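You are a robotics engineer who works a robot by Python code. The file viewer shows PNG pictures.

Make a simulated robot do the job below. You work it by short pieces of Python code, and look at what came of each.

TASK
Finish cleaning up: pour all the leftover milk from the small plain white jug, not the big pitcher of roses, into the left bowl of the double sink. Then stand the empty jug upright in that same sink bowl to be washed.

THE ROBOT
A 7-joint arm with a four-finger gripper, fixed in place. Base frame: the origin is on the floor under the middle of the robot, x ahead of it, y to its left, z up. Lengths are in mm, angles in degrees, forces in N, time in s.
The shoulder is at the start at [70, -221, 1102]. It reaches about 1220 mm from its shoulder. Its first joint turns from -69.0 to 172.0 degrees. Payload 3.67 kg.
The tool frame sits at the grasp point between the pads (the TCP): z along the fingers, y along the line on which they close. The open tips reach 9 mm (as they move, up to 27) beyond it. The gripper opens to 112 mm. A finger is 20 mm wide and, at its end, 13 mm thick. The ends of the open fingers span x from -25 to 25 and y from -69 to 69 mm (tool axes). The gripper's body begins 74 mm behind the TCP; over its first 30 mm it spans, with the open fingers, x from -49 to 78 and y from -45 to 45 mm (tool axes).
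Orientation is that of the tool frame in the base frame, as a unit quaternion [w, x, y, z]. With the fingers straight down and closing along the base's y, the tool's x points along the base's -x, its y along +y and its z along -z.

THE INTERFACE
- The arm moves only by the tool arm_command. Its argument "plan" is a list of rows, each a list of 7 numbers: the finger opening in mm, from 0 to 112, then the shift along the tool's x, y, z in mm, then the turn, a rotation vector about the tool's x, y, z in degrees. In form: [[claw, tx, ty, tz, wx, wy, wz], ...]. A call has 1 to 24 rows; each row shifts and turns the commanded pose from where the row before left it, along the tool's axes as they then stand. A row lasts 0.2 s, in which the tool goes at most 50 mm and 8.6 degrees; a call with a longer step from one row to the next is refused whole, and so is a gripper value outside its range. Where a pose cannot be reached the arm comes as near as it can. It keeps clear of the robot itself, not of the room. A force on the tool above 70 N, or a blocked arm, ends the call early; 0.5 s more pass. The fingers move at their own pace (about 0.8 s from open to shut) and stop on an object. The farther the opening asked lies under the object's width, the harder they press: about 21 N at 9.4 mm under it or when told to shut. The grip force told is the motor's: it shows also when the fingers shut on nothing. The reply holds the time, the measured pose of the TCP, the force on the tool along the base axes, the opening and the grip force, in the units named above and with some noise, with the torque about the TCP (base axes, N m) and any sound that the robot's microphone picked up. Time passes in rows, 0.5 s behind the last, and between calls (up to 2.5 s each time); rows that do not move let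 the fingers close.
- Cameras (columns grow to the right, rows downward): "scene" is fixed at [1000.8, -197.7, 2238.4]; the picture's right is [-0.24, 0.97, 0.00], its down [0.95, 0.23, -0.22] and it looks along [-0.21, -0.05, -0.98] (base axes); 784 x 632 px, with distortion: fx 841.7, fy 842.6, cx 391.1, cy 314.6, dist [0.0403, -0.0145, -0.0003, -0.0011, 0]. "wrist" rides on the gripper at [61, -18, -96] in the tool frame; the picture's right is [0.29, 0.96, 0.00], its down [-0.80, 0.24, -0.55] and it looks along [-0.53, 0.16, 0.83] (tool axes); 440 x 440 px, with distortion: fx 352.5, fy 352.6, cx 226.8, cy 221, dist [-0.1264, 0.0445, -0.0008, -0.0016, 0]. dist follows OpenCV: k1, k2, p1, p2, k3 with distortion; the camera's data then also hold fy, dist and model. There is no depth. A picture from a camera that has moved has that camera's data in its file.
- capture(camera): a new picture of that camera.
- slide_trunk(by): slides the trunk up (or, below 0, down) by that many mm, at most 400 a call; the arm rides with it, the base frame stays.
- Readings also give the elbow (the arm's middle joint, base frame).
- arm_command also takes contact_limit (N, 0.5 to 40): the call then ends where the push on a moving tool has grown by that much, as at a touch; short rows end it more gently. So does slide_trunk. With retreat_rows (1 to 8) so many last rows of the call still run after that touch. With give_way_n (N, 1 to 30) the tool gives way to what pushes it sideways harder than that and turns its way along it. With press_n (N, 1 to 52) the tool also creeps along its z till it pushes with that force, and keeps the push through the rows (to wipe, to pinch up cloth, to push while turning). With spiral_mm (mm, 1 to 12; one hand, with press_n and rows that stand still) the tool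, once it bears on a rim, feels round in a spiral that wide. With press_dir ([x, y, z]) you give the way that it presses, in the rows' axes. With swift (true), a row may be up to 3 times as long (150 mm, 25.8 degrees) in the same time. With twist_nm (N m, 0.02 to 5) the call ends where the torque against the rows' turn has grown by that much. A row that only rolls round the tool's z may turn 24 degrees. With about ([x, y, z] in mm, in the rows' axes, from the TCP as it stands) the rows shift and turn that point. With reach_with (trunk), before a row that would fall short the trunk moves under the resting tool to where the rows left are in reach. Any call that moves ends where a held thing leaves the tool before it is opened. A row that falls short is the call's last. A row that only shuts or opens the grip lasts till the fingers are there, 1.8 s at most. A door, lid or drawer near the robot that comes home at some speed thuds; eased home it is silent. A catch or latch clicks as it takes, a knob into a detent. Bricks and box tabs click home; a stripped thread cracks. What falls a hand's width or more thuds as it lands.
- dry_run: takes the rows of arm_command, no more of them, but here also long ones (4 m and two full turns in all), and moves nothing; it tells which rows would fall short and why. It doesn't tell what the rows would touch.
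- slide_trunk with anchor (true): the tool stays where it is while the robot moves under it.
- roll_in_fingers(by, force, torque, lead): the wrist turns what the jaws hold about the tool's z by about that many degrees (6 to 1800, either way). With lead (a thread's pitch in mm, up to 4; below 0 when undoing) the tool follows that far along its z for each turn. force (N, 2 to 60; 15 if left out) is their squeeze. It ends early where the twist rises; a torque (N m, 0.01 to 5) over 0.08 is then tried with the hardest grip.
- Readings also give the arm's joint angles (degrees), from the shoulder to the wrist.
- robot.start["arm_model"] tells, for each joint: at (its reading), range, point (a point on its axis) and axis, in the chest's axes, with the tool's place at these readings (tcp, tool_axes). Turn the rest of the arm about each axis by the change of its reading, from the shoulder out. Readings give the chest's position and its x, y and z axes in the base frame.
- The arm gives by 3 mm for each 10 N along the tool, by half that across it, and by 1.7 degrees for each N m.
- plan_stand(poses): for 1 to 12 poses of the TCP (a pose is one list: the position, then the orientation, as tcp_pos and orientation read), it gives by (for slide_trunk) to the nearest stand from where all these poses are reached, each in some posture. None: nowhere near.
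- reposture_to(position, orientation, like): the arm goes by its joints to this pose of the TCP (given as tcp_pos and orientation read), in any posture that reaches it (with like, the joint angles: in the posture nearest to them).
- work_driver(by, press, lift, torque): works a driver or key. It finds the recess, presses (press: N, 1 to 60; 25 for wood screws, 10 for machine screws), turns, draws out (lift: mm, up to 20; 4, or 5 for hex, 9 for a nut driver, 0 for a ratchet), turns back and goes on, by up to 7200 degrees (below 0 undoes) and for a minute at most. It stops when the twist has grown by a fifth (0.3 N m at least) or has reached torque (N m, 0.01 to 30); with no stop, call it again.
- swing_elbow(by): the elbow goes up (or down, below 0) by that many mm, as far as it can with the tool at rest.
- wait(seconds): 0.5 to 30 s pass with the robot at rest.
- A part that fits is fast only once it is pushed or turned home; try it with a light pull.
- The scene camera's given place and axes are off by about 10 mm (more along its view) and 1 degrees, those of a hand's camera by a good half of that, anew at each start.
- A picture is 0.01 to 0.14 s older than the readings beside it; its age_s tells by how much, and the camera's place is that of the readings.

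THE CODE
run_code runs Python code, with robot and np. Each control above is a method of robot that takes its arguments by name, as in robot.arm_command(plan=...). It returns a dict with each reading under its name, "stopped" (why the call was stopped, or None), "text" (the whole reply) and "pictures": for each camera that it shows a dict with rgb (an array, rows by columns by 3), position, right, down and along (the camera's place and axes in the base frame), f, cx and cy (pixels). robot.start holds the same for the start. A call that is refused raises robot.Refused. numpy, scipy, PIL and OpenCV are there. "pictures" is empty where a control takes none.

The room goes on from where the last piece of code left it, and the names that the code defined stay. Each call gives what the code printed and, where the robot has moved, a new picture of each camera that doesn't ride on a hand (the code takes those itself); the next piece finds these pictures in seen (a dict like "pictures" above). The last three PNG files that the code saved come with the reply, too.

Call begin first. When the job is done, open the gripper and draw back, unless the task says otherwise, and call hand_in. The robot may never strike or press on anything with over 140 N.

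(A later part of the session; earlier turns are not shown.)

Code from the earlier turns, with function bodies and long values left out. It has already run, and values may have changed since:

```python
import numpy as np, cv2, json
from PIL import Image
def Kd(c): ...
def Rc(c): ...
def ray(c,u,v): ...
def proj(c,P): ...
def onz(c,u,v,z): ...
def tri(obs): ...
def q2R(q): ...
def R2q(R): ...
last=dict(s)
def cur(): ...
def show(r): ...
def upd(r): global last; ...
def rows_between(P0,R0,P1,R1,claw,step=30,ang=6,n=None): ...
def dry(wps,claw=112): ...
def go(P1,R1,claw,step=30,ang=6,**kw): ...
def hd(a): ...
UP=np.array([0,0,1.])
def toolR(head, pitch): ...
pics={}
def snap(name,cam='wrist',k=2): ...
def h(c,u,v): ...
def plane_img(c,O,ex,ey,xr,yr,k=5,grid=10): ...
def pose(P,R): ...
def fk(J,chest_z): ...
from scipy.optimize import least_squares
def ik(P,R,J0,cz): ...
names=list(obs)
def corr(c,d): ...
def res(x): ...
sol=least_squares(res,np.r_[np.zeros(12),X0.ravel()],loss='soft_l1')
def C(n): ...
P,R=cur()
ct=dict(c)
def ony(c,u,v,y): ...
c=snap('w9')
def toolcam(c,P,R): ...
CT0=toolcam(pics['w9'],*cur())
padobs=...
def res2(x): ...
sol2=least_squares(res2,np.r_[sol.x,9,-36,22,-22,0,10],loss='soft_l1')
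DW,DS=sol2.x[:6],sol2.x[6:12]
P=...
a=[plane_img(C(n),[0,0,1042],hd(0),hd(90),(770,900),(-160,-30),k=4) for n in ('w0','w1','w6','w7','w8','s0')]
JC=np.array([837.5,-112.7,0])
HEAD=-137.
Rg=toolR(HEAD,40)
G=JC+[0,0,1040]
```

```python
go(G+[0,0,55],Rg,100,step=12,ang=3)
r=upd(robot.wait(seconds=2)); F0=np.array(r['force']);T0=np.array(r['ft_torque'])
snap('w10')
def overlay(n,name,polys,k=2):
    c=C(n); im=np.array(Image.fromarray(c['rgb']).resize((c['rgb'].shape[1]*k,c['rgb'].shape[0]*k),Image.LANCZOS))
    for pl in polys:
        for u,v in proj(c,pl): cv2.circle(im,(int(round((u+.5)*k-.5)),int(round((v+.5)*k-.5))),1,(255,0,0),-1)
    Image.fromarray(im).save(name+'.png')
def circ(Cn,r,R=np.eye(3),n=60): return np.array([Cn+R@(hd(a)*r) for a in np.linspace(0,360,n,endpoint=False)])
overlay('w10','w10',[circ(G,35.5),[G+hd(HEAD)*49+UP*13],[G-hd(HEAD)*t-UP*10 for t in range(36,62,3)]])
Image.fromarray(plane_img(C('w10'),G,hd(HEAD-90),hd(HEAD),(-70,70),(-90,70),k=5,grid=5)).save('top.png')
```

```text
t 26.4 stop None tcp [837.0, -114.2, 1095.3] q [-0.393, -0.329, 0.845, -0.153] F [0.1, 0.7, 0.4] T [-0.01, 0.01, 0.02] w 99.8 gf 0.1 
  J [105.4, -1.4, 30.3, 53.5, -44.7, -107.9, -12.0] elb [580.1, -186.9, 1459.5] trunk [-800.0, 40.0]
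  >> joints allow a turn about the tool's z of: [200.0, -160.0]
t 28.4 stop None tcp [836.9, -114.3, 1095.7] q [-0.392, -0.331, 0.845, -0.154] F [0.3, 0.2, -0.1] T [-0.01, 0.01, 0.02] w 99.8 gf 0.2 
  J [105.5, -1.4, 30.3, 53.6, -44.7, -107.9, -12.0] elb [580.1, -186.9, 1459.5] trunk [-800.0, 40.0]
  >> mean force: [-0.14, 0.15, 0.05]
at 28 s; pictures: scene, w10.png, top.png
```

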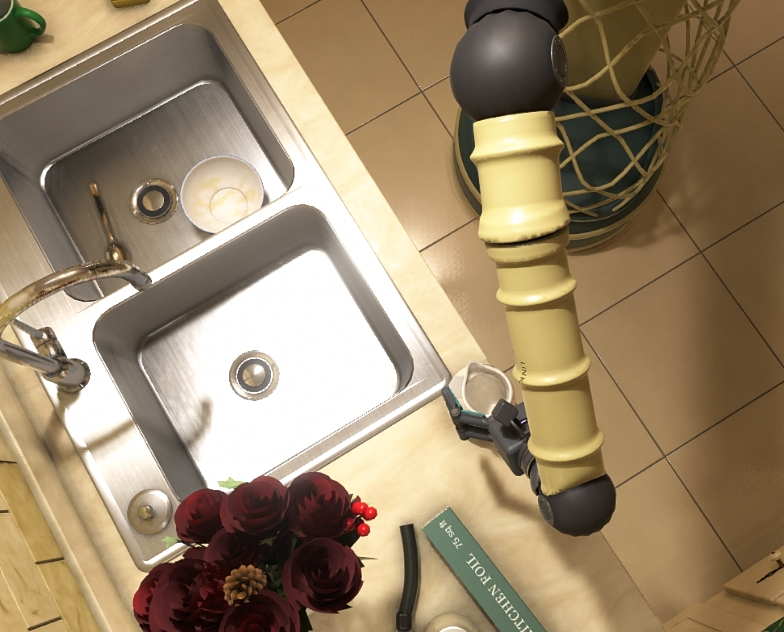

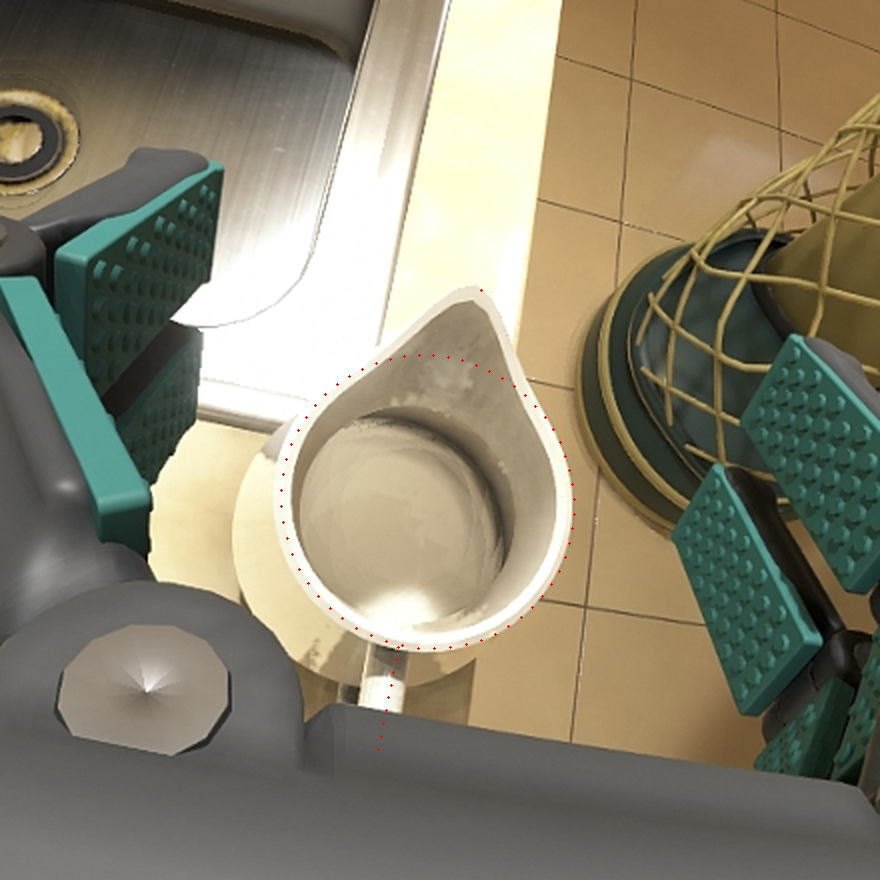

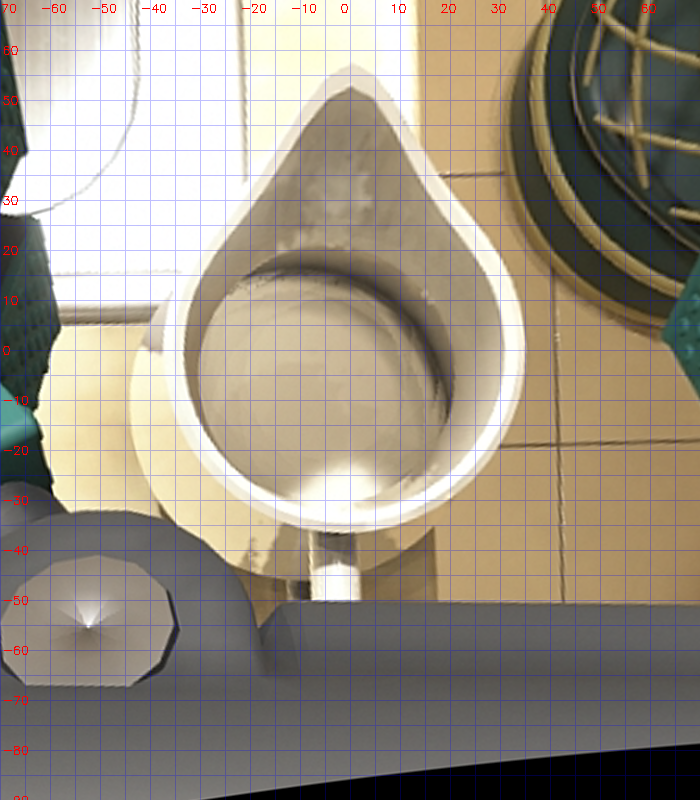

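```python
G=G+hd(HEAD+90)*1.2-hd(HEAD)*0.5
go(G,Rg,100,step=8,ang=3,contact_limit=4)
upd(robot.arm_command(plan=[[88,0,0,0,0,0,0]]*3))
snap('w11')
overlay('w11','w11',[circ(G,36),[G+hd(HEAD)*49+UP*13]])
Image.fromarray(plane_img(C('w11'),G,hd(HEAD-90),hd(HEAD),(-70,70),(-70,70),k=5,grid=5)).save('top.png')
print(G)
```

```text
t 31.1 stop None tcp [839.5, -112.8, 1040.4] q [-0.391, -0.334, 0.844, -0.155] F [0.6, -0.3, 0.1] T [-0.05, 0.01, 0.0] w 99.8 gf 0.0 
  J [101.1, -2.7, 28.8, 50.5, -45.1, -105.6, -12.6] elb [584.2, -179.7, 1421.6] trunk [-800.0, 40.0]
  >> joints allow a turn about the tool's z of: [200.0, -160.0]
t 32.2 stop None tcp [839.1, -112.6, 1040.3] q [-0.393, -0.333, 0.843, -0.154] F [-0.3, 0.8, -0.6] T [-0.01, 0.03, -0.01] w 88.1 gf 0.1 
  J [101.1, -2.7, 28.7, 50.6, -45.0, -105.5, -12.6] elb [581.7, -181.1, 1419.3] trunk [-800.0, 40.0]
  >> mean force: [0.02, 0.04, -0.31]
  >> joints allow a turn about the tool's z of: [200.0, -160.0]
[ 838.68 -113.24 1040.  ]
at 32 s; pictures: scene, w11.png, top.png
```

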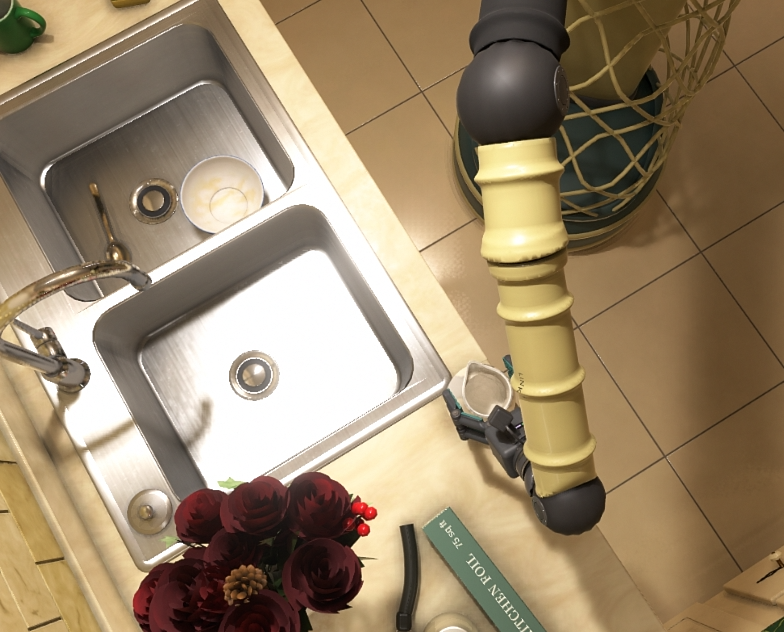

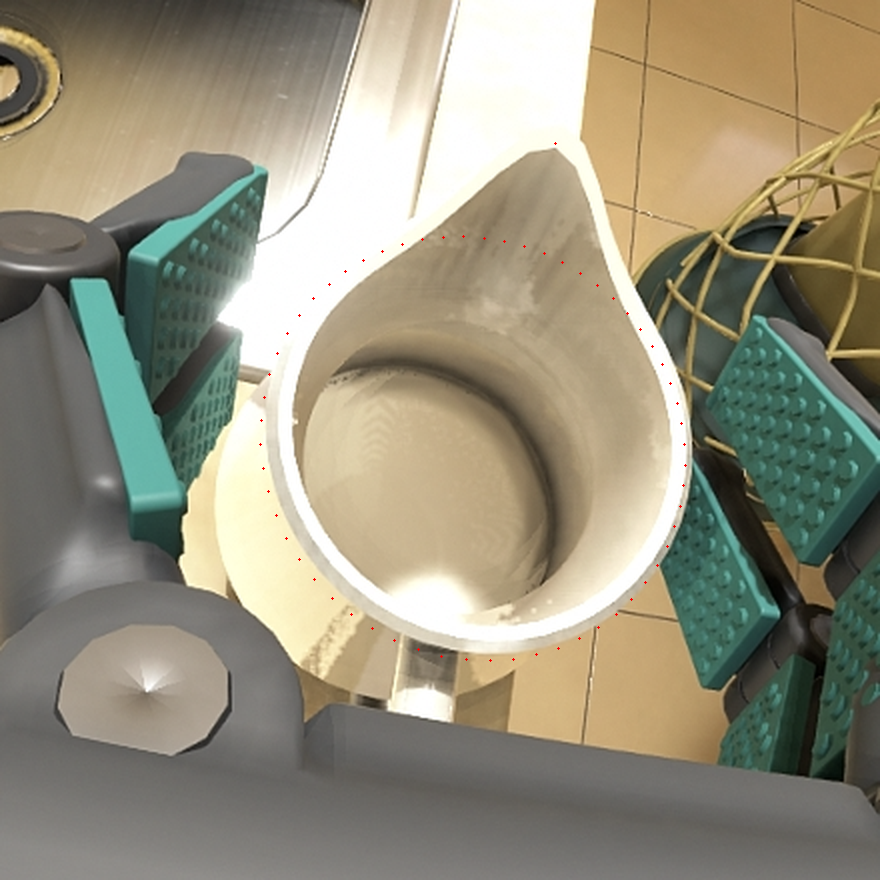

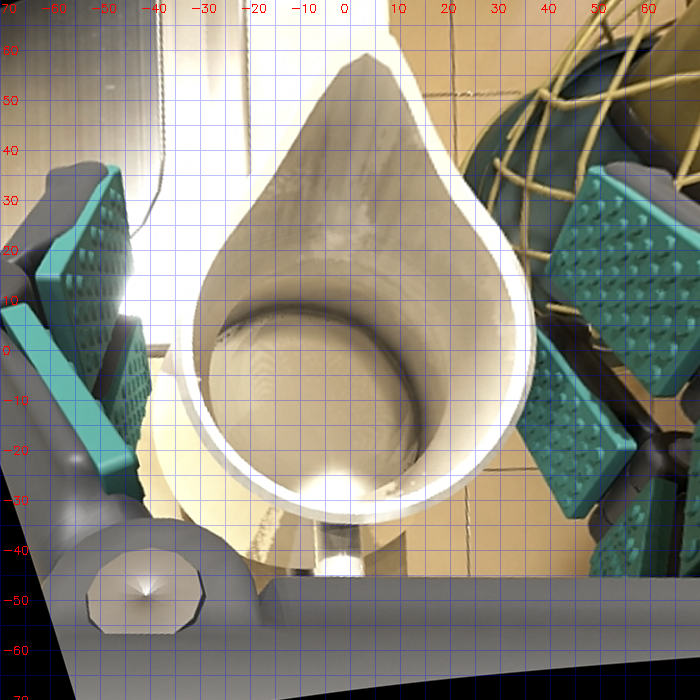

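```python
G=G+hd(HEAD)*2+hd(HEAD-90)*0.6+UP*1.0
go(G,Rg,80,step=2)
upd(robot.arm_command(plan=[[76,0,0,0,0,0,0]]*2))
upd(robot.arm_command(plan=[[70,0,0,0,0,0,0],[67,0,0,0,0,0,0],[64,0,0,0,0,0,0],[60,0,0,0,0,0,0],[50,0,0,0,0,0,0],[50,0,0,0,0,0,0],[50,0,0,0,0,0,0]]))
c=snap('w12')
```

```text
t 33.1 stop None tcp [835.4, -113.6, 1039.0] q [-0.393, -0.332, 0.843, -0.158] F [0.2, -0.3, 0.2] T [0.02, 0.0, 0.0] w 79.4 gf 0.0 
  J [101.4, -2.6, 28.5, 51.5, -45.1, -105.3, -12.1] elb [585.2, -181.2, 1423.6] trunk [-800.0, 40.0]
  >> joints allow a turn about the tool's z of: [200.0, -160.0]
t 33.6 stop None tcp [835.3, -114.1, 1040.1] q [-0.393, -0.331, 0.843, -0.158] F [1.1, -0.5, -0.1] T [0.01, 0.01, 0.01] w 75.6 gf 0.0 
  J [101.4, -2.6, 28.5, 51.4, -45.1, -105.3, -12.1] elb [585.2, -181.2, 1423.6] trunk [-800.0, 40.0]
  >> mean force: [0.0, -0.04, 0.19]
  >> joints allow a turn about the tool's z of: [200.0, -160.0]
t 35.4 stop None tcp [835.5, -114.0, 1040.1] q [-0.393, -0.332, 0.843, -0.158] F [-0.6, -0.1, 0.7] T [0.02, 0.02, 0.03] w 71.1 gf 20.5 
  J [101.4, -2.6, 28.5, 51.4, -45.0, -105.3, -12.2] elb [585.4, -181.2, 1423.3] trunk [-800.0, 40.0]
  >> mean force: [-0.17, 0.69, 0.82]
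  >> joints allow a turn about the tool's z of: [200.0, -160.0]
at 35 s; pictures: scene, w12.png
```

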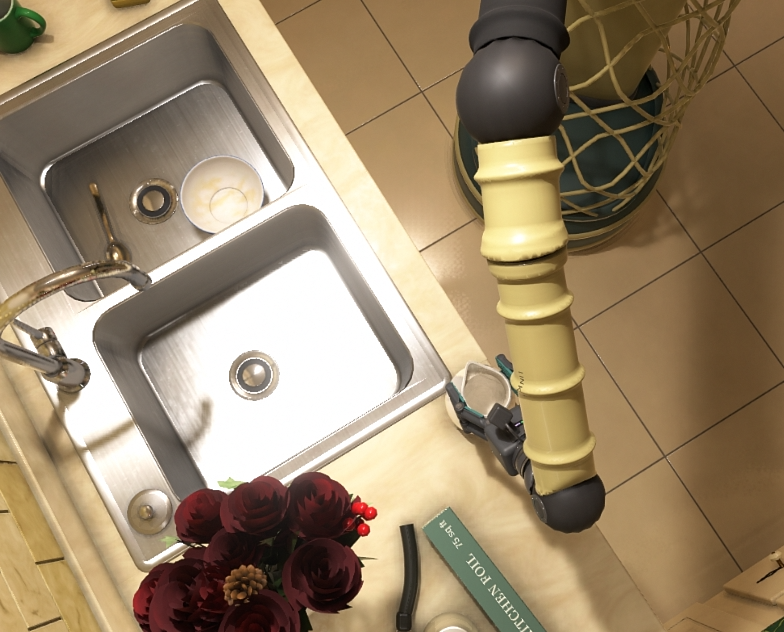

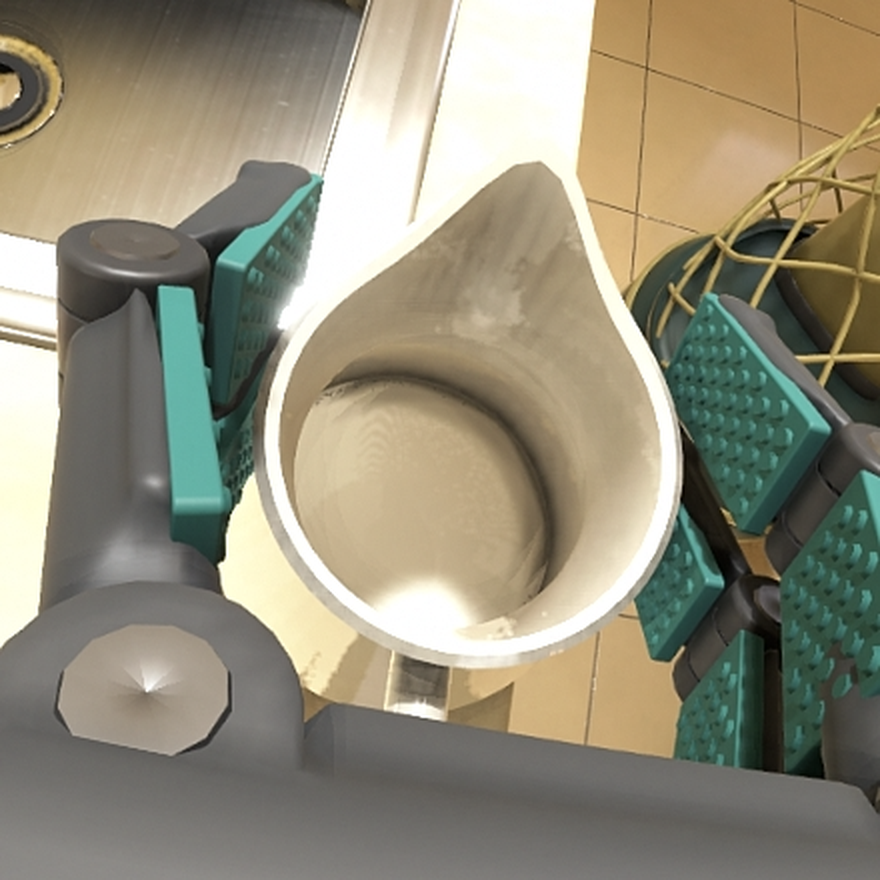

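```python
P,R=cur(); Pgrip,Rgrip=P.copy(),R.copy()
CL=40
go(P+[0,0,10],R,CL,step=2.5)
r=upd(robot.wait(seconds=3))
c=snap('w13')
def diffim(a,b,name):
    A=pics[a]['rgb'].mean(2);B=pics[b]['rgb'].mean(2)
    im=np.stack([A,B,B],2).clip(0,255).astype(np.uint8)
    Image.fromarray(im).resize((880,880),Image.LANCZOS).save(name+'.png')
diffim('w12','w13','d')
```

```text
t 36.5 stop None tcp [837.9, -114.7, 1050.5] q [-0.393, -0.332, 0.843, -0.158] F [-0.2, 0.4, -4.5] T [-0.02, 0.02, -0.02] w 71.1 gf 20.2 
  J [102.3, -2.6, 28.4, 51.8, -44.7, -105.7, -12.4] elb [583.3, -179.0, 1430.0] trunk [-800.0, 40.0]
  >> joints allow a turn about the tool's z of: [200.0, -160.0]
t 39.5 stop None tcp [837.8, -114.7, 1050.0] q [-0.394, -0.332, 0.842, -0.158] F [0.3, 0.2, -4.3] T [-0.07, 0.06, -0.02] w 71.1 gf 20.4 
  J [102.2, -2.6, 28.4, 51.7, -44.8, -105.7, -12.4] elb [583.3, -179.0, 1430.0] trunk [-800.0, 40.0]
  >> mean force: [0.0, 0.04, -4.59]
at 40 s; pictures: scene, w13.png, d.png
```

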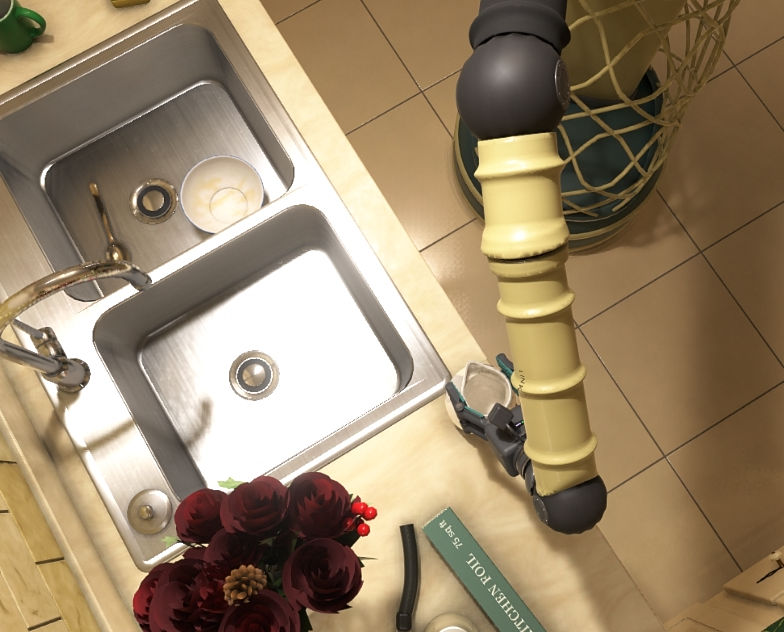

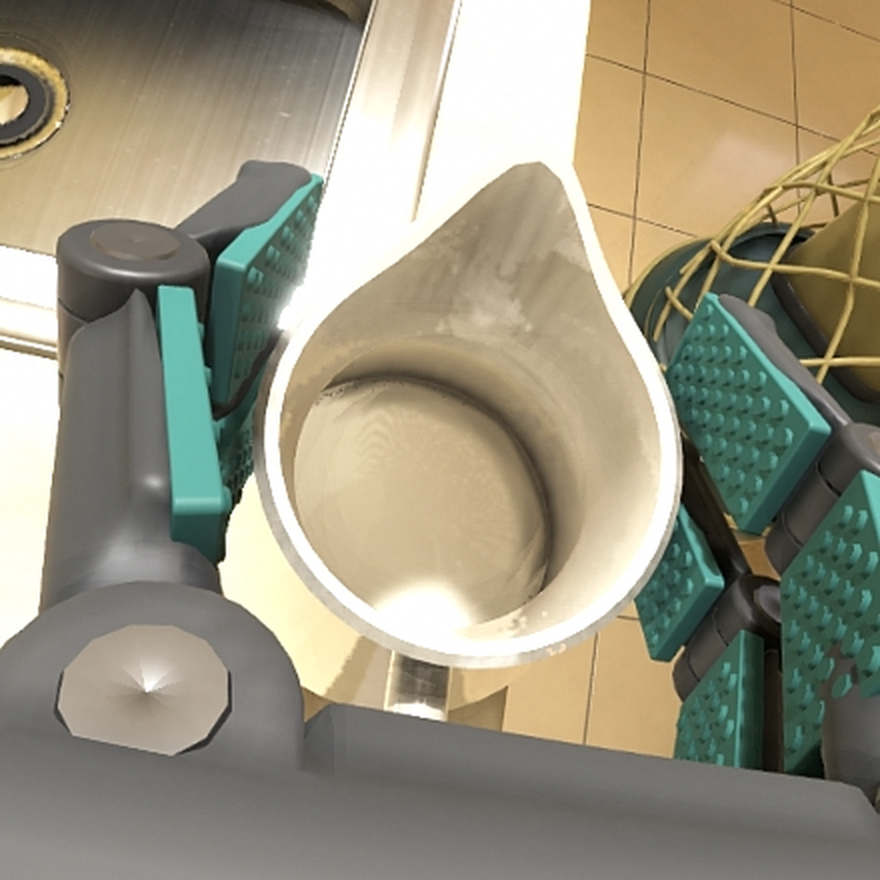

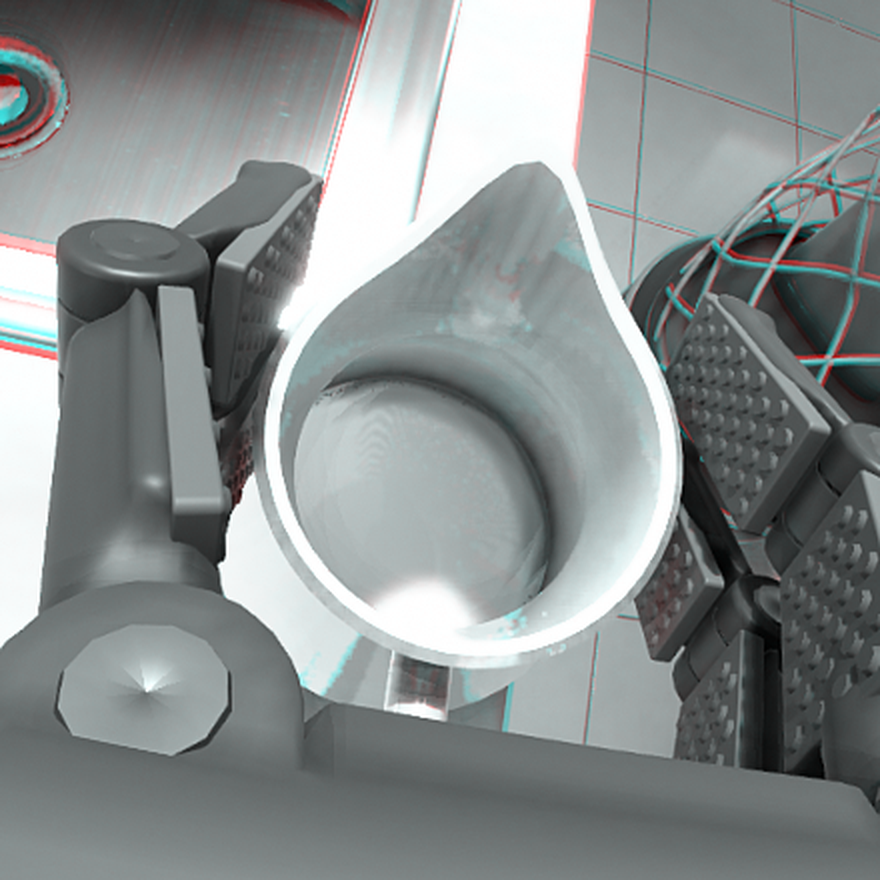

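```python
# jug frame: x spout, y left, z up, origin at rim centre
def jugR(head,th):
    c,s_=np.cos(np.radians(th)),np.sin(np.radians(th))
    x=hd(head)*c-UP*s_; z=hd(head)*s_+UP*c
    return np.stack([x,np.cross(z,x),z],1)
RJT=Rgrip.T@jugR(-137.5,0); OJT=Rgrip.T@(np.array([837.5,-113.7,1040])-Pgrip); print(OJT,RJT)
TIPJ=np.array([49,0,13.]); TIPT=OJT+RJT@TIPJ; print('tip',TIPT)
def tool_for(head,th,tip):
    R=jugR(head,th)@RJT.T; return np.array(tip,float)-R@TIPT,R
prof=[(38,-128),(50,-112),(54,-100),(52,-82),(43,-52),(35,-27),(36,0)]
JP=np.vstack([circ(np.array([0,0,z]),r,n=16) for r,z in prof]+[[TIPJ],[[-81,0,-45],[-70,0,-18],[-75,0,-75]]])
JPT=OJT+JP@RJT.T
HP_=np.array([[x,y,z] for x in(-25,25) for y in(-75,75) for z in(27,-30,-70)]+[[x,y,z] for x in(-52,85) for y in(-48,48) for z in(-72,-100,-135)]+[[48*np.cos(a),48*np.sin(a),z] for a in np.arange(0,6.28,.785) for z in(-150,-180)],float)
SC=np.array([846,-478,0.])
def clear_sink(Q):
    a=(Q-SC)@hd(45);b=(Q-SC)@hd(-45);z=Q[:,2]
    qa,qb=np.abs(a)-(172-45),np.abs(b)-(203-45)
    din=-(np.hypot(np.maximum(qa,0),np.maximum(qb,0))+np.minimum(np.maximum(qa,qb),0)-45)
    d=np.where(z>918,np.where(din>0,np.hypot(din,z-918),z-918),np.minimum(din,z-738))
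    return d
TAP=np.array([[x,y,z] for (x,y) in[(805,-620),(818,-591),(830,-570),(815,-654),(850,-711)] for z in(1040,1100,1150,1200,1250)],float)
ROSE=np.array([[x,y,z] for (x,y) in[(1020,-225),(995,-280),(1000,-320),(1012,-350),(1025,-400),(1040,-430)] for z in(1150,1200,1250,1300)],float)
def check(P,R,J0,jug=True):
    J,e=ik(P,R,J0,last['chest position'][2]); pts=fk(J,last['chest position'][2])[2]
    fa=np.array([pts[3]+(pts[5]-pts[3])*t for t in np.linspace(0,1,12)])
    H=P+HP_@R.T; Jg=P+JPT@R.T
    def md(O): return min(np.linalg.norm(H[:,None]-O,axis=2).min(),np.linalg.norm(fa[:,None]-O,axis=2).min()-58)
    print(P.round(0),'jug %.0f hand %.0f arm %.0f tap %.0f rose %.0f'%(clear_sink(Jg).min() if jug else 999,clear_sink(H).min(),clear_sink(fa).min()-58,md(TAP)-15,md(ROSE)),J.round(0),'e %.1f'%e)
    return J
HP=-160
carry=[tool_for(-137.5,0,[802,-147,1095]),tool_for(-138,0,[745,-280,1095]),tool_for(-140,0,[725,-400,1090]),tool_for(-145,0,[750,-430,990]),tool_for(-152,20,[780,-445,920]),tool_for(HP,50,[800,-450,870])]
def tipz(th): return np.interp(th,[50,70,95,105,115,130],[870,845,850,875,915,955])
pour=[tool_for(HP,th,[800,-450,tipz(th)]) for th in (60,70,80,90,100,105,110,115,120,125,130)]
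J=np.array(last['joint angles'])
for P,R in carry+pour: J=check(P,R,J)
r=dry(carry+pour,CL)
```

```text
[-1.15 -1.15 -1.21] [[ 0.64  0.    0.77]
 [ 0.01 -1.   -0.01]
 [ 0.77  0.01 -0.64]]
tip [40.25 -0.67 28.05]
[ 836. -114. 1082.] jug 36 hand 127 arm 248 tap 363 rose 134 [ 105.   -2.   29.   54.  -44. -107.  -12.] e 0.0
[ 779. -247. 1082.] jug 36 hand 127 arm 248 tap 229 rose 93 [113.   9.  25.  73. -48. -98. -11.] e 0.0
[ 761. -369. 1077.] jug 42 hand 122 arm 243 tap 116 rose 52 [115.  17.  20.  77. -52. -94. -14.] e 0.0
[ 788. -402.  977.] jug 57 hand 40 arm 143 tap 94 rose 21 [103.  17.  20.  63. -51. -93. -16.] e 0.0
[ 823. -421.  924.] jug 53 hand 64 arm 144 tap 77 rose 41 [102.  24.  24.  62. -49. -77. -13.] e 0.0
[ 837. -435.  898.] jug 31 hand 88 arm 191 tap 60 rose 135 [107.  35.  25.  77. -55. -44.  -2.] e 0.0
[ 832. -437.  892.] jug 28 hand 84 arm 183 tap 55 rose 180 [109.  39.  23.  83. -59. -32.   1.] e 0.0
[ 826. -439.  885.] jug 30 hand 70 arm 153 tap 59 rose 225 [111.  40.  19.  88. -64. -17.   6.] e 0.0
[ 819. -442.  891.] jug 34 hand 50 arm 126 tap 64 rose 258 [110.  48.  24.  93. -97. -11.  32.] e 0.0
[ 812. -445.  896.] jug 41 hand 31 arm 97 tap 66 rose 277 [  99.   61.   44.   96. -126.  -15.   46.] e 0.0
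[ 804. -447.  911.] jug 50 hand 16 arm 78 tap 69 rose 290 [  84.   69.   63.   99. -148.  -14.   57.] e 0.0
[ 800. -449.  924.] jug 57 hand 15 arm 75 tap 65 rose 294 [  74.   72.   74.  101. -159.  -13.   64.] e 0.0
[ 796. -450.  944.] jug 74 hand 19 arm 79 tap 60 rose 282 [  58.   74.   94.  102. -163.  -12.   63.] e 0.0
[ 792. -452.  963.] jug 92 hand 20 arm 81 tap 50 rose 271 [  38.   74.  118.  104. -163.  -12.   58.] e 0.0
[ 788. -453.  976.] jug 109 hand 21 arm 76 tap 46 rose 265 [  21.   71.  138.  104. -163.  -10.   52.] e 0.0
[ 784. -455.  988.] jug 127 hand 22 arm 74 tap 45 rose 261 [  15.   69.  146.  104. -163.   -7.   50.] e 7.2
[ 780. -456. 1000.] jug 136 hand 22 arm 76 tap 42 rose 258 [  15.   69.  146.  103. -163.   -2.   50.] e 24.6
every row is in reach
at 40 s; pictures: scene
```

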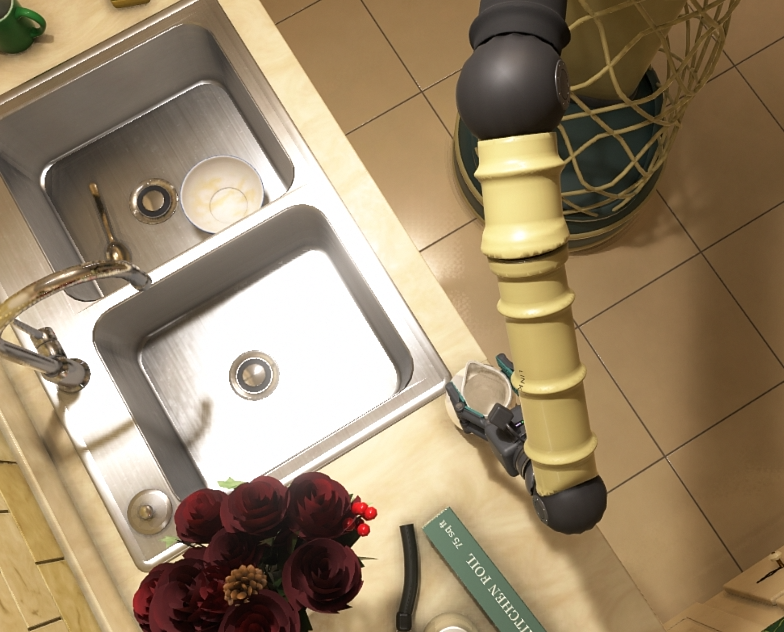

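```python
print([k for k in r.keys()])
def ab(a,b,z): return SC+hd(45)*a+hd(-45)*b+UP*z
HP=-135
carry=[tool_for(-137.5,0,[802,-147,1095]),tool_for(-136,0,ab(90,-150,1095)),tool_for(-135,0,ab(-30,-120,1095)),tool_for(-135,0,ab(-40,-95,990)),tool_for(HP,20,ab(-25,-85,920)),tool_for(HP,50,ab(-15,-85,880))]
def tipz(th): return np.interp(th,[50,70,85,95,105,115,130],[880,860,865,895,930,950,960])
pour=[tool_for(HP,th,ab(-10,-85,tipz(th))) for th in (60,70,80,90,100,105,110,115,120,125,130)]
for J0 in (np.array(last['joint angles']),np.array([106,-16,1,55,-16,-98,-22.])):
    J=J0
    for P,R in carry+pour: J=check(P,R,J)
    print()
r=dry(carry+pour,CL)
```

```text
['stopped', 'text', 'every row is in reach', 'pictures']
[ 836. -114. 1082.] jug 36 hand 127 arm 248 tap 363 rose 134 [ 105.   -2.   29.   54.  -44. -107.  -12.] e 0.0
[ 837. -275. 1082.] jug 36 hand 127 arm 248 tap 204 rose 39 [ 108.    8.   24.   61.  -51. -101.  -19.] e 0.0
[ 773. -380. 1082.] jug 58 hand 127 arm 248 tap 101 rose 51 [115.  17.  20.  76. -56. -93. -18.] e 0.0
[ 783. -405.  977.] jug 54 hand 39 arm 143 tap 92 rose 41 [105.  17.  19.  69. -57. -89. -19.] e 0.0
[ 802. -400.  924.] jug 50 hand 42 arm 143 tap 98 rose 68 [106.  24.  24.  73. -59. -71. -18.] e 0.0
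[ 803. -399.  908.] jug 23 hand 42 arm 182 tap 80 rose 156 [109.  38.  28.  86. -64. -44. -17.] e 0.0
[ 803. -400.  905.] jug 16 hand 42 arm 176 tap 80 rose 193 [109.  43.  30.  89. -65. -36. -19.] e 0.0
[ 798. -404.  900.] jug 20 hand 42 arm 164 tap 71 rose 222 [108.  49.  33.  91. -66. -28. -23.] e 0.0
[ 793. -409.  908.] jug 29 hand 42 arm 138 tap 71 rose 244 [105.  56.  38.  93. -64. -22. -30.] e 0.0
[ 787. -415.  927.] jug 41 hand 42 arm 124 tap 79 rose 254 [100.  64.  47.  96. -59. -19. -41.] e 0.0
[ 781. -421.  961.] jug 54 hand 43 arm 128 tap 60 rose 253 [ 91.  71.  60.  98. -48. -18. -56.] e 0.0
[ 778. -424.  979.] jug 75 hand 49 arm 130 tap 55 rose 242 [ 85.  73.  68.  98. -40. -17. -65.] e 0.0
[ 775. -427.  989.] jug 91 hand 55 arm 124 tap 52 rose 236 [ 77.  75.  77.  99. -30. -17. -77.] e 0.0
[ 772. -430.  998.] jug 108 hand 53 arm 116 tap 52 rose 232 [ 68.  76.  87.  99. -18. -18. -90.] e 0.0
[ 769. -433. 1001.] jug 111 hand 46 arm 101 tap 52 rose 233 [  58.   77.   96.   98.   -6.  -20. -103.] e 0.0
[ 766. -436. 1003.] jug 113 hand 38 arm 84 tap 52 rose 234 [  50.   77.  104.   97.    5.  -22. -115.] e 0.0
[ 764. -439. 1005.] jug 115 hand 26 arm 67 tap 53 rose 236 [  44.   76.  110.   96.   14.  -26. -125.] e 0.0

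[ 836. -114. 1082.] jug 36 hand 127 arm 248 tap 363 rose 134 [108. -15.   0.  54. -18. -99. -25.] e 0.0
[ 837. -275. 1082.] jug 36 hand 127 arm 248 tap 204 rose 39 [111.  -7.  -4.  61. -24. -90. -33.] e 0.0
[ 773. -380. 1082.] jug 58 hand 127 arm 248 tap 101 rose 51 [117.  -2.  -8.  76. -29. -79. -34.] e 0.0
[ 783. -405.  977.] jug 54 hand 39 arm 143 tap 92 rose 41 [107.  -0.  -8.  69. -29. -76. -33.] e 0.0
[ 802. -400.  924.] jug 50 hand 42 arm 143 tap 98 rose 68 [109.   6.  -3.  73. -27. -58. -33.] e 0.0
[ 803. -399.  908.] jug 23 hand 42 arm 182 tap 80 rose 156 [115.  21.   5.  86. -27. -31. -39.] e 0.0
[ 803. -400.  905.] jug 16 hand 42 arm 176 tap 80 rose 193 [116.  28.   8.  89. -28. -23. -43.] e 0.0
[ 798. -404.  900.] jug 20 hand 42 arm 164 tap 71 rose 222 [115.  37.  13.  91. -29. -17. -48.] e 0.0
[ 793. -409.  908.] jug 29 hand 42 arm 138 tap 71 rose 244 [113.  47.  21.  93. -30. -14. -55.] e 0.0
[ 787. -415.  927.] jug 41 hand 42 arm 124 tap 79 rose 254 [110.  58.  31.  96. -31. -13. -62.] e 0.0
[ 781. -421.  961.] jug 54 hand 43 arm 128 tap 60 rose 253 [103.  68.  44.  98. -28. -14. -72.] e 0.0
[ 778. -424.  979.] jug 75 hand 49 arm 130 tap 55 rose 242 [ 97.  71.  52.  98. -23. -15. -79.] e 0.0
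[ 775. -427.  989.] jug 91 hand 55 arm 124 tap 52 rose 236 [ 89.  74.  62.  99. -16. -16. -89.] e 0.0
[ 772. -430.  998.] jug 108 hand 53 arm 116 tap 52 rose 232 [  80.   76.   72.   99.   -6.  -17. -100.] e 0.0
[ 769. -433. 1001.] jug 111 hand 46 arm 101 tap 52 rose 233 [  71.   77.   81.   98.    5.  -20. -113.] e 0.0
[ 766. -436. 1003.] jug 113 hand 38 arm 84 tap 52 rose 234 [  64.   77.   88.   97.   16.  -23. -124.] e 0.0
[ 764. -439. 1005.] jug 115 hand 26 arm 67 tap 53 rose 236 [  58.   77.   92.   96.   25.  -27. -133.] e 0.0

every row is in reach
at 40 s; pictures: scene
```

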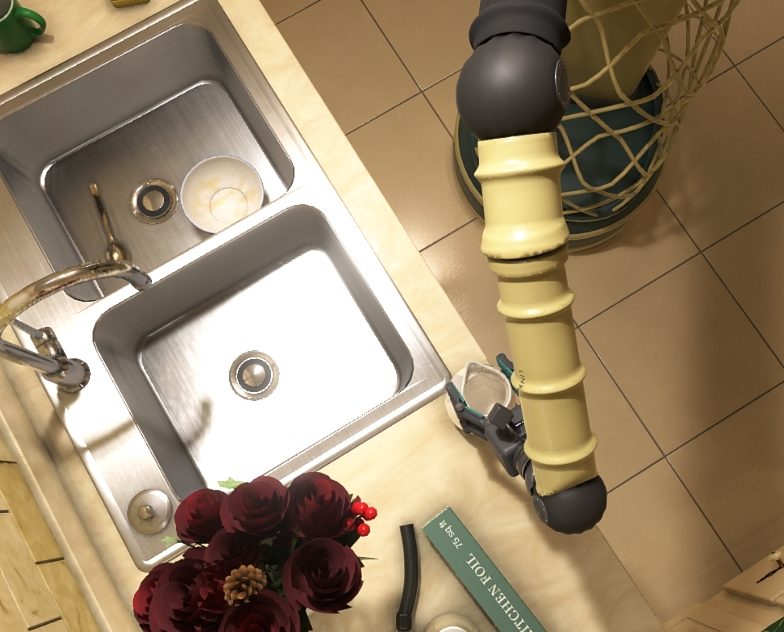

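```python
def path_rows(wps,claw,step,ang):
    P,R=cur(); rows=[]
    for P1,R1 in wps:
        rows+=rows_between(P,R,np.array(P1,float),R1,claw,step,ang); P,R=np.array(P1,float),R1
    return rows
def run(wps,claw,step=12,ang=3,**kw):
    rows=path_rows(wps,claw,step,ang)
    for i in range(0,len(rows),24):
        r=upd(robot.arm_command(plan=rows[i:i+24],**kw))
        if r['stopped'] or 'short' in r['text']: break
    return r
wps=[tool_for(-137.5,0,[800,-149,1092]),tool_for(-136,0,ab(70,-190,1092)),tool_for(-135,0,ab(-45,-125,1092))]
J=np.array(last['joint angles'])
for P,R in wps: J=check(P,R,J)
run(wps[:1],CL,step=8)
run(wps[1:],CL,step=13)
c=snap('w14')
```

```text
[ 834. -116. 1079.] jug 33 hand 124 arm 245 tap 361 rose 134 [ 105.   -2.   29.   54.  -44. -106.  -12.] e 0.0
[ 794. -260. 1079.] jug 33 hand 124 arm 245 tap 216 rose 79 [112.   9.  25.  71. -50. -98. -14.] e 0.0
[ 758. -387. 1079.] jug 52 hand 124 arm 245 tap 99 rose 63 [116.  18.  19.  79. -56. -92. -17.] e 0.0
t 40.8 stop None tcp [834.1, -116.8, 1080.2] q [-0.393, -0.332, 0.843, -0.158] F [0.5, 0.6, -0.5] T [0.01, 0.03, -0.01] w 70.1 gf 6.8 
  J [104.9, -1.5, 29.8, 54.2, -45.0, -106.7, -11.7] elb [578.2, -191.1, 1453.4] trunk [-800.0, 40.0]
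  >> joints allow a turn about the tool's z of: [200.0, -160.0]
t 41.9 stop stopped in row 3: the held thing left the tool; the commanded pose is now the measured one tcp [828.9, -130.8, 1078.5] q [-0.393, -0.331, 0.844, -0.156] F [-0.3, 0.6, -0.6] T [-0.03, 0.0, 0.02] w 40.4 gf 0.2 
  J [105.9, -0.3, 29.0, 56.8, -45.0, -105.3, -11.7] elb [578.7, -203.1, 1461.6] trunk [-799.0, 41.0]
  >> joints allow a turn about the tool's z of: [200.0, -160.0]
  >> stopped in row 3: the held thing left the tool; the commanded pose is now the measured one
at 42 s; pictures: scene, w14.png
```

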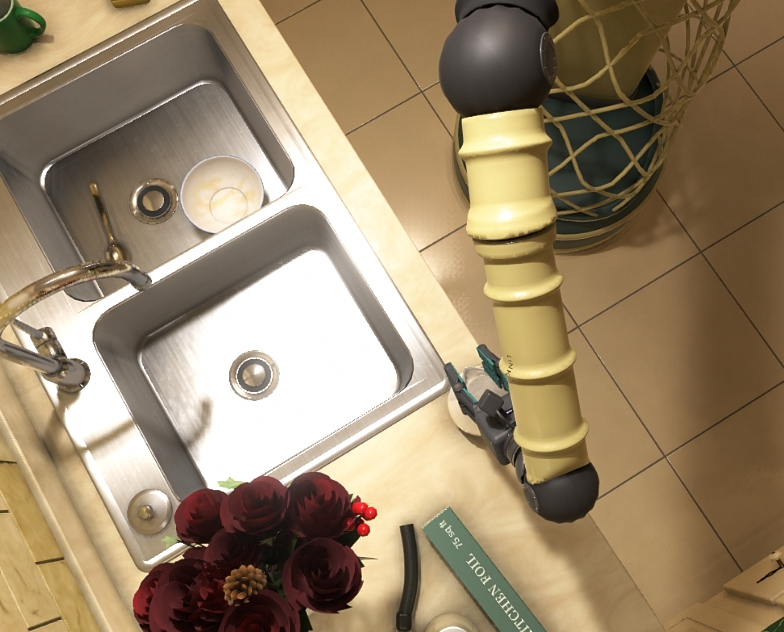

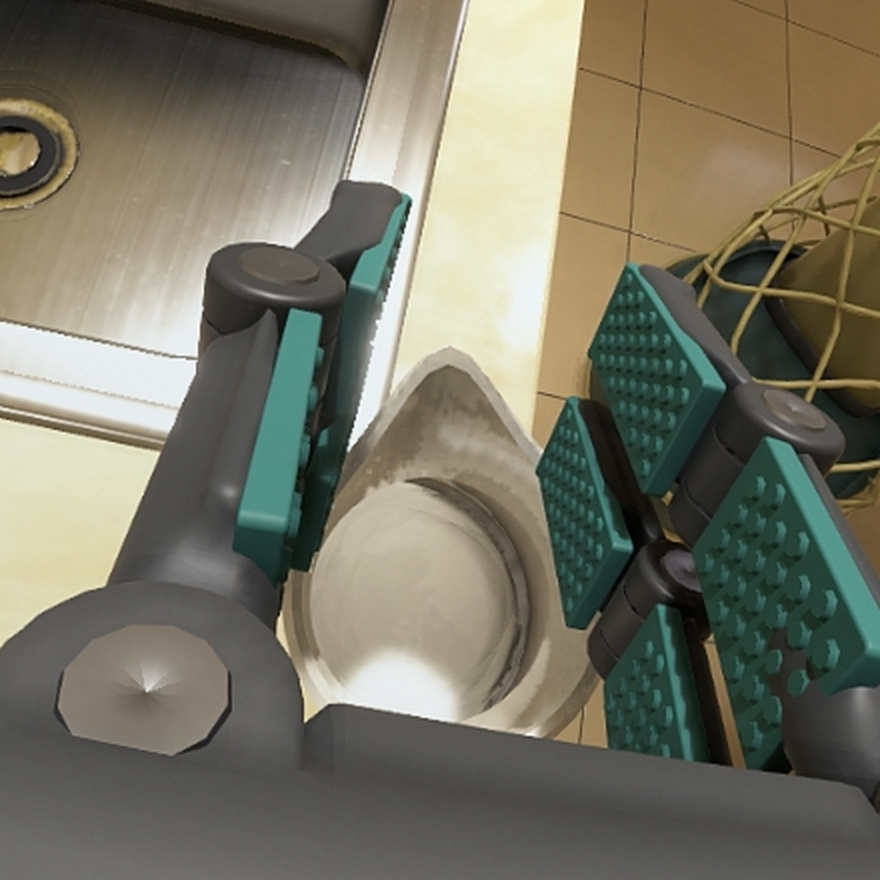

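```python
P,R=cur()
go(P+[0,0,20],R,40,step=10)
upd(robot.arm_command(plan=[[112,0,0,0,0,0,0]]*3))
go([838,-110,1100],Rg,112,step=12)
snap('w15')
Image.fromarray(plane_img(C('w15'),G*[1,1,0]+[0,0,1040],hd(HEAD-90),hd(HEAD),(-70,70),(-70,70),k=5,grid=5)).save('top.png')
go([740,-40,1190],toolR(170,85),112)
c=snap('w16')
```

```text
t 43.5 stop None tcp [828.1, -132.3, 1097.2] q [-0.393, -0.332, 0.843, -0.157] F [0.0, 0.2, -0.5] T [-0.01, 0.02, 0.01] w 40.4 gf 0.0 
  J [107.3, -0.2, 28.9, 57.3, -44.5, -106.0, -12.0] elb [577.4, -201.7, 1476.9] trunk [-799.0, 41.0]
  >> joints allow a turn about the tool's z of: [200.0, -160.0]
t 44.9 stop None tcp [830.2, -131.3, 1097.4] q [-0.394, -0.332, 0.843, -0.157] F [0.1, 0.9, -0.4] T [-0.01, 0.0, 0.0] w 111.7 gf 0.1 
  J [107.3, -0.2, 28.9, 57.1, -44.5, -106.1, -12.1] elb [577.6, -202.0, 1474.2] trunk [-799.0, 41.0]
  >> mean force: [-0.05, -0.11, -0.03]
  >> joints allow a turn about the tool's z of: [200.0, -160.0]
t 45.8 stop None tcp [837.1, -111.2, 1101.7] q [-0.394, -0.332, 0.843, -0.157] F [-0.1, 0.3, -0.1] T [0.01, 0.02, -0.01] w 111.7 gf 0.0 
  J [106.3, -2.2, 29.1, 53.9, -43.7, -107.8, -12.5] elb [576.7, -184.9, 1466.4] trunk [-799.0, 41.0]
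  >> joints allow a turn about the tool's z of: [200.0, -160.0]
t 48.8 stop None tcp [740.3, -40.1, 1190.3] q [-0.041, 0.087, 0.995, 0.007] F [0.5, -0.4, -0.4] T [-0.03, 0.04, 0.02] w 111.7 gf 0.1 
  J [135.3, 9.6, 30.5, 98.0, -31.6, -53.2, 49.4] elb [456.0, -290.4, 1694.8] trunk [-799.0, 41.0]
  >> joints allow a turn about the tool's z of: [130.0, -240.0]
at 49 s; pictures: scene, w15.png, top.png, w16.png
```

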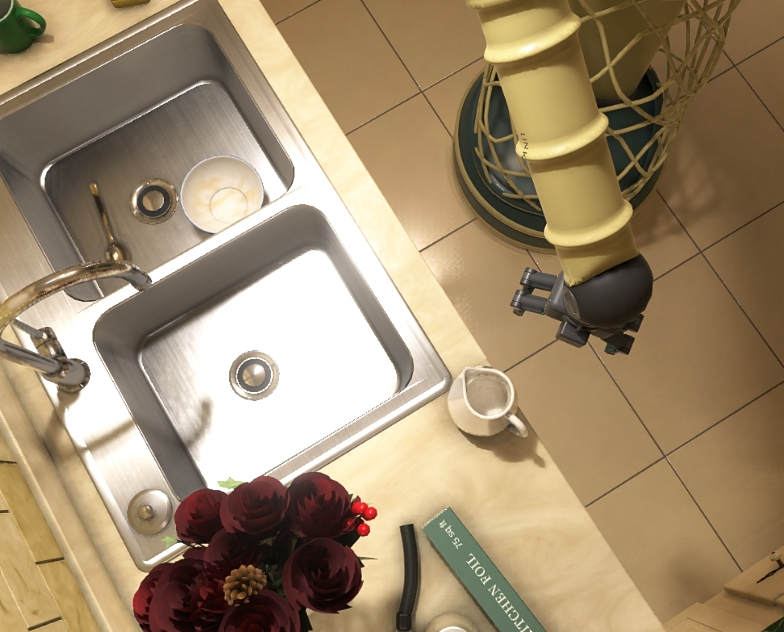

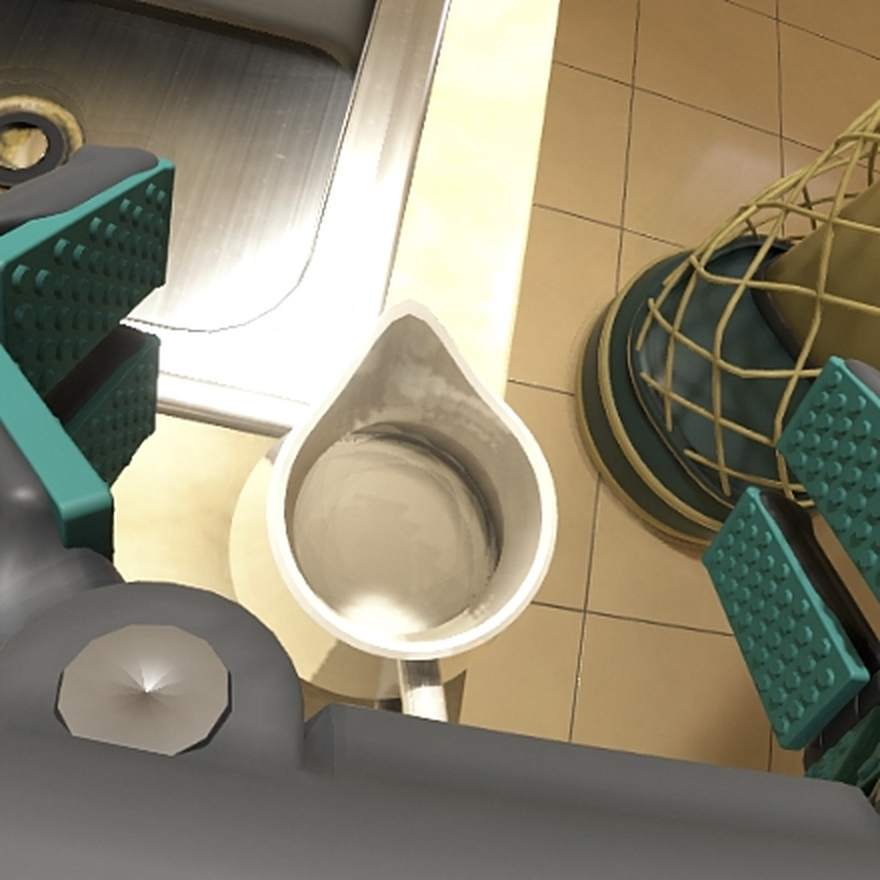

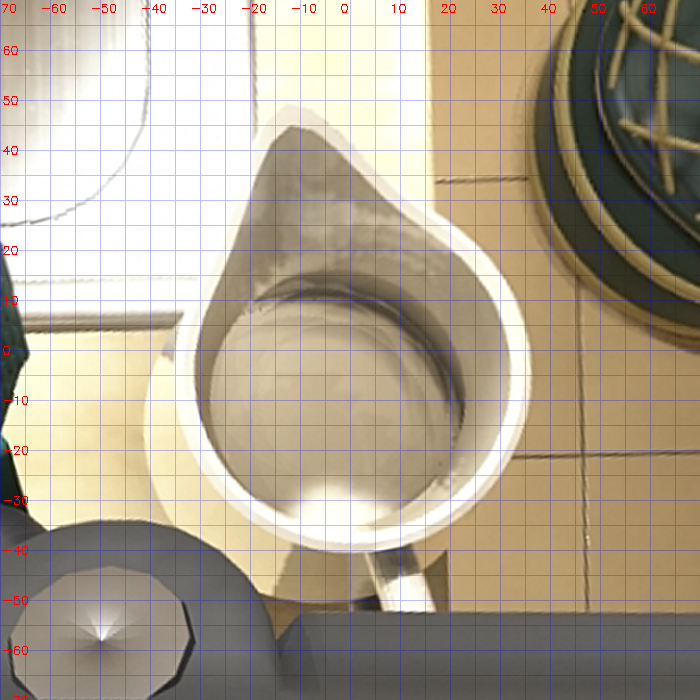

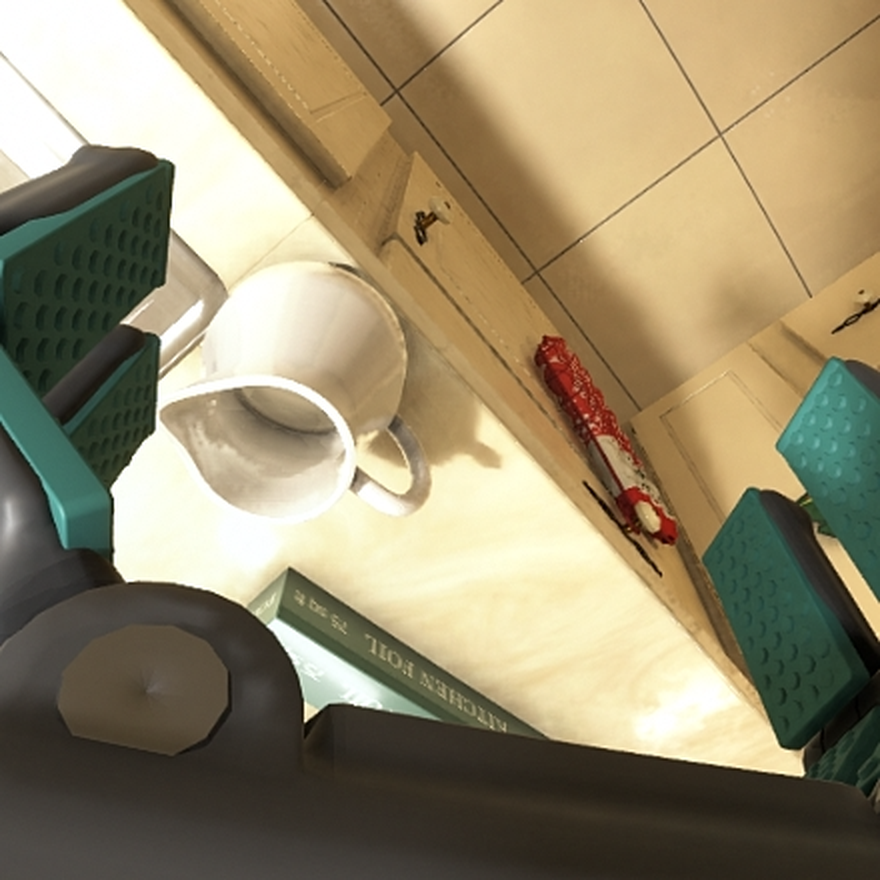

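```python
JC=G*[1,1,0]+hd(HEAD-90)*0.6-hd(HEAD)*4.8; HEAD=-123.; print(JC)
Rg=toolR(HEAD,40); G=JC+[0,0,1040]
dry([([800,-90,1170],toolR(-150,65)),(G+[0,0,60],Rg),(G,Rg)],100)
run([([800,-90,1170],toolR(-150,65)),(G+[0,0,60],Rg)],100,step=25,ang=6)
snap('w17')
Image.fromarray(plane_img(C('w17'),G,hd(HEAD-90),hd(HEAD),(-70,70),(-70,70),k=5,grid=5)).save('top.png')
```

```text
[ 839.91 -110.45    0.  ]
every row is in reach
t 52.2 stop None tcp [838.6, -111.3, 1099.6] q [-0.374, -0.432, 0.795, -0.202] F [-0.9, 0.3, 0.9] T [-0.01, 0.0, 0.02] w 99.6 gf 0.1 
  J [108.4, -3.3, 28.9, 59.3, -51.4, -102.9, -20.7] elb [574.2, -173.7, 1482.4] trunk [-799.0, 41.0]
  >> joints allow a turn about the tool's z of: [210.0, -150.0]
at 52 s; pictures: scene, w17.png, top.png
```

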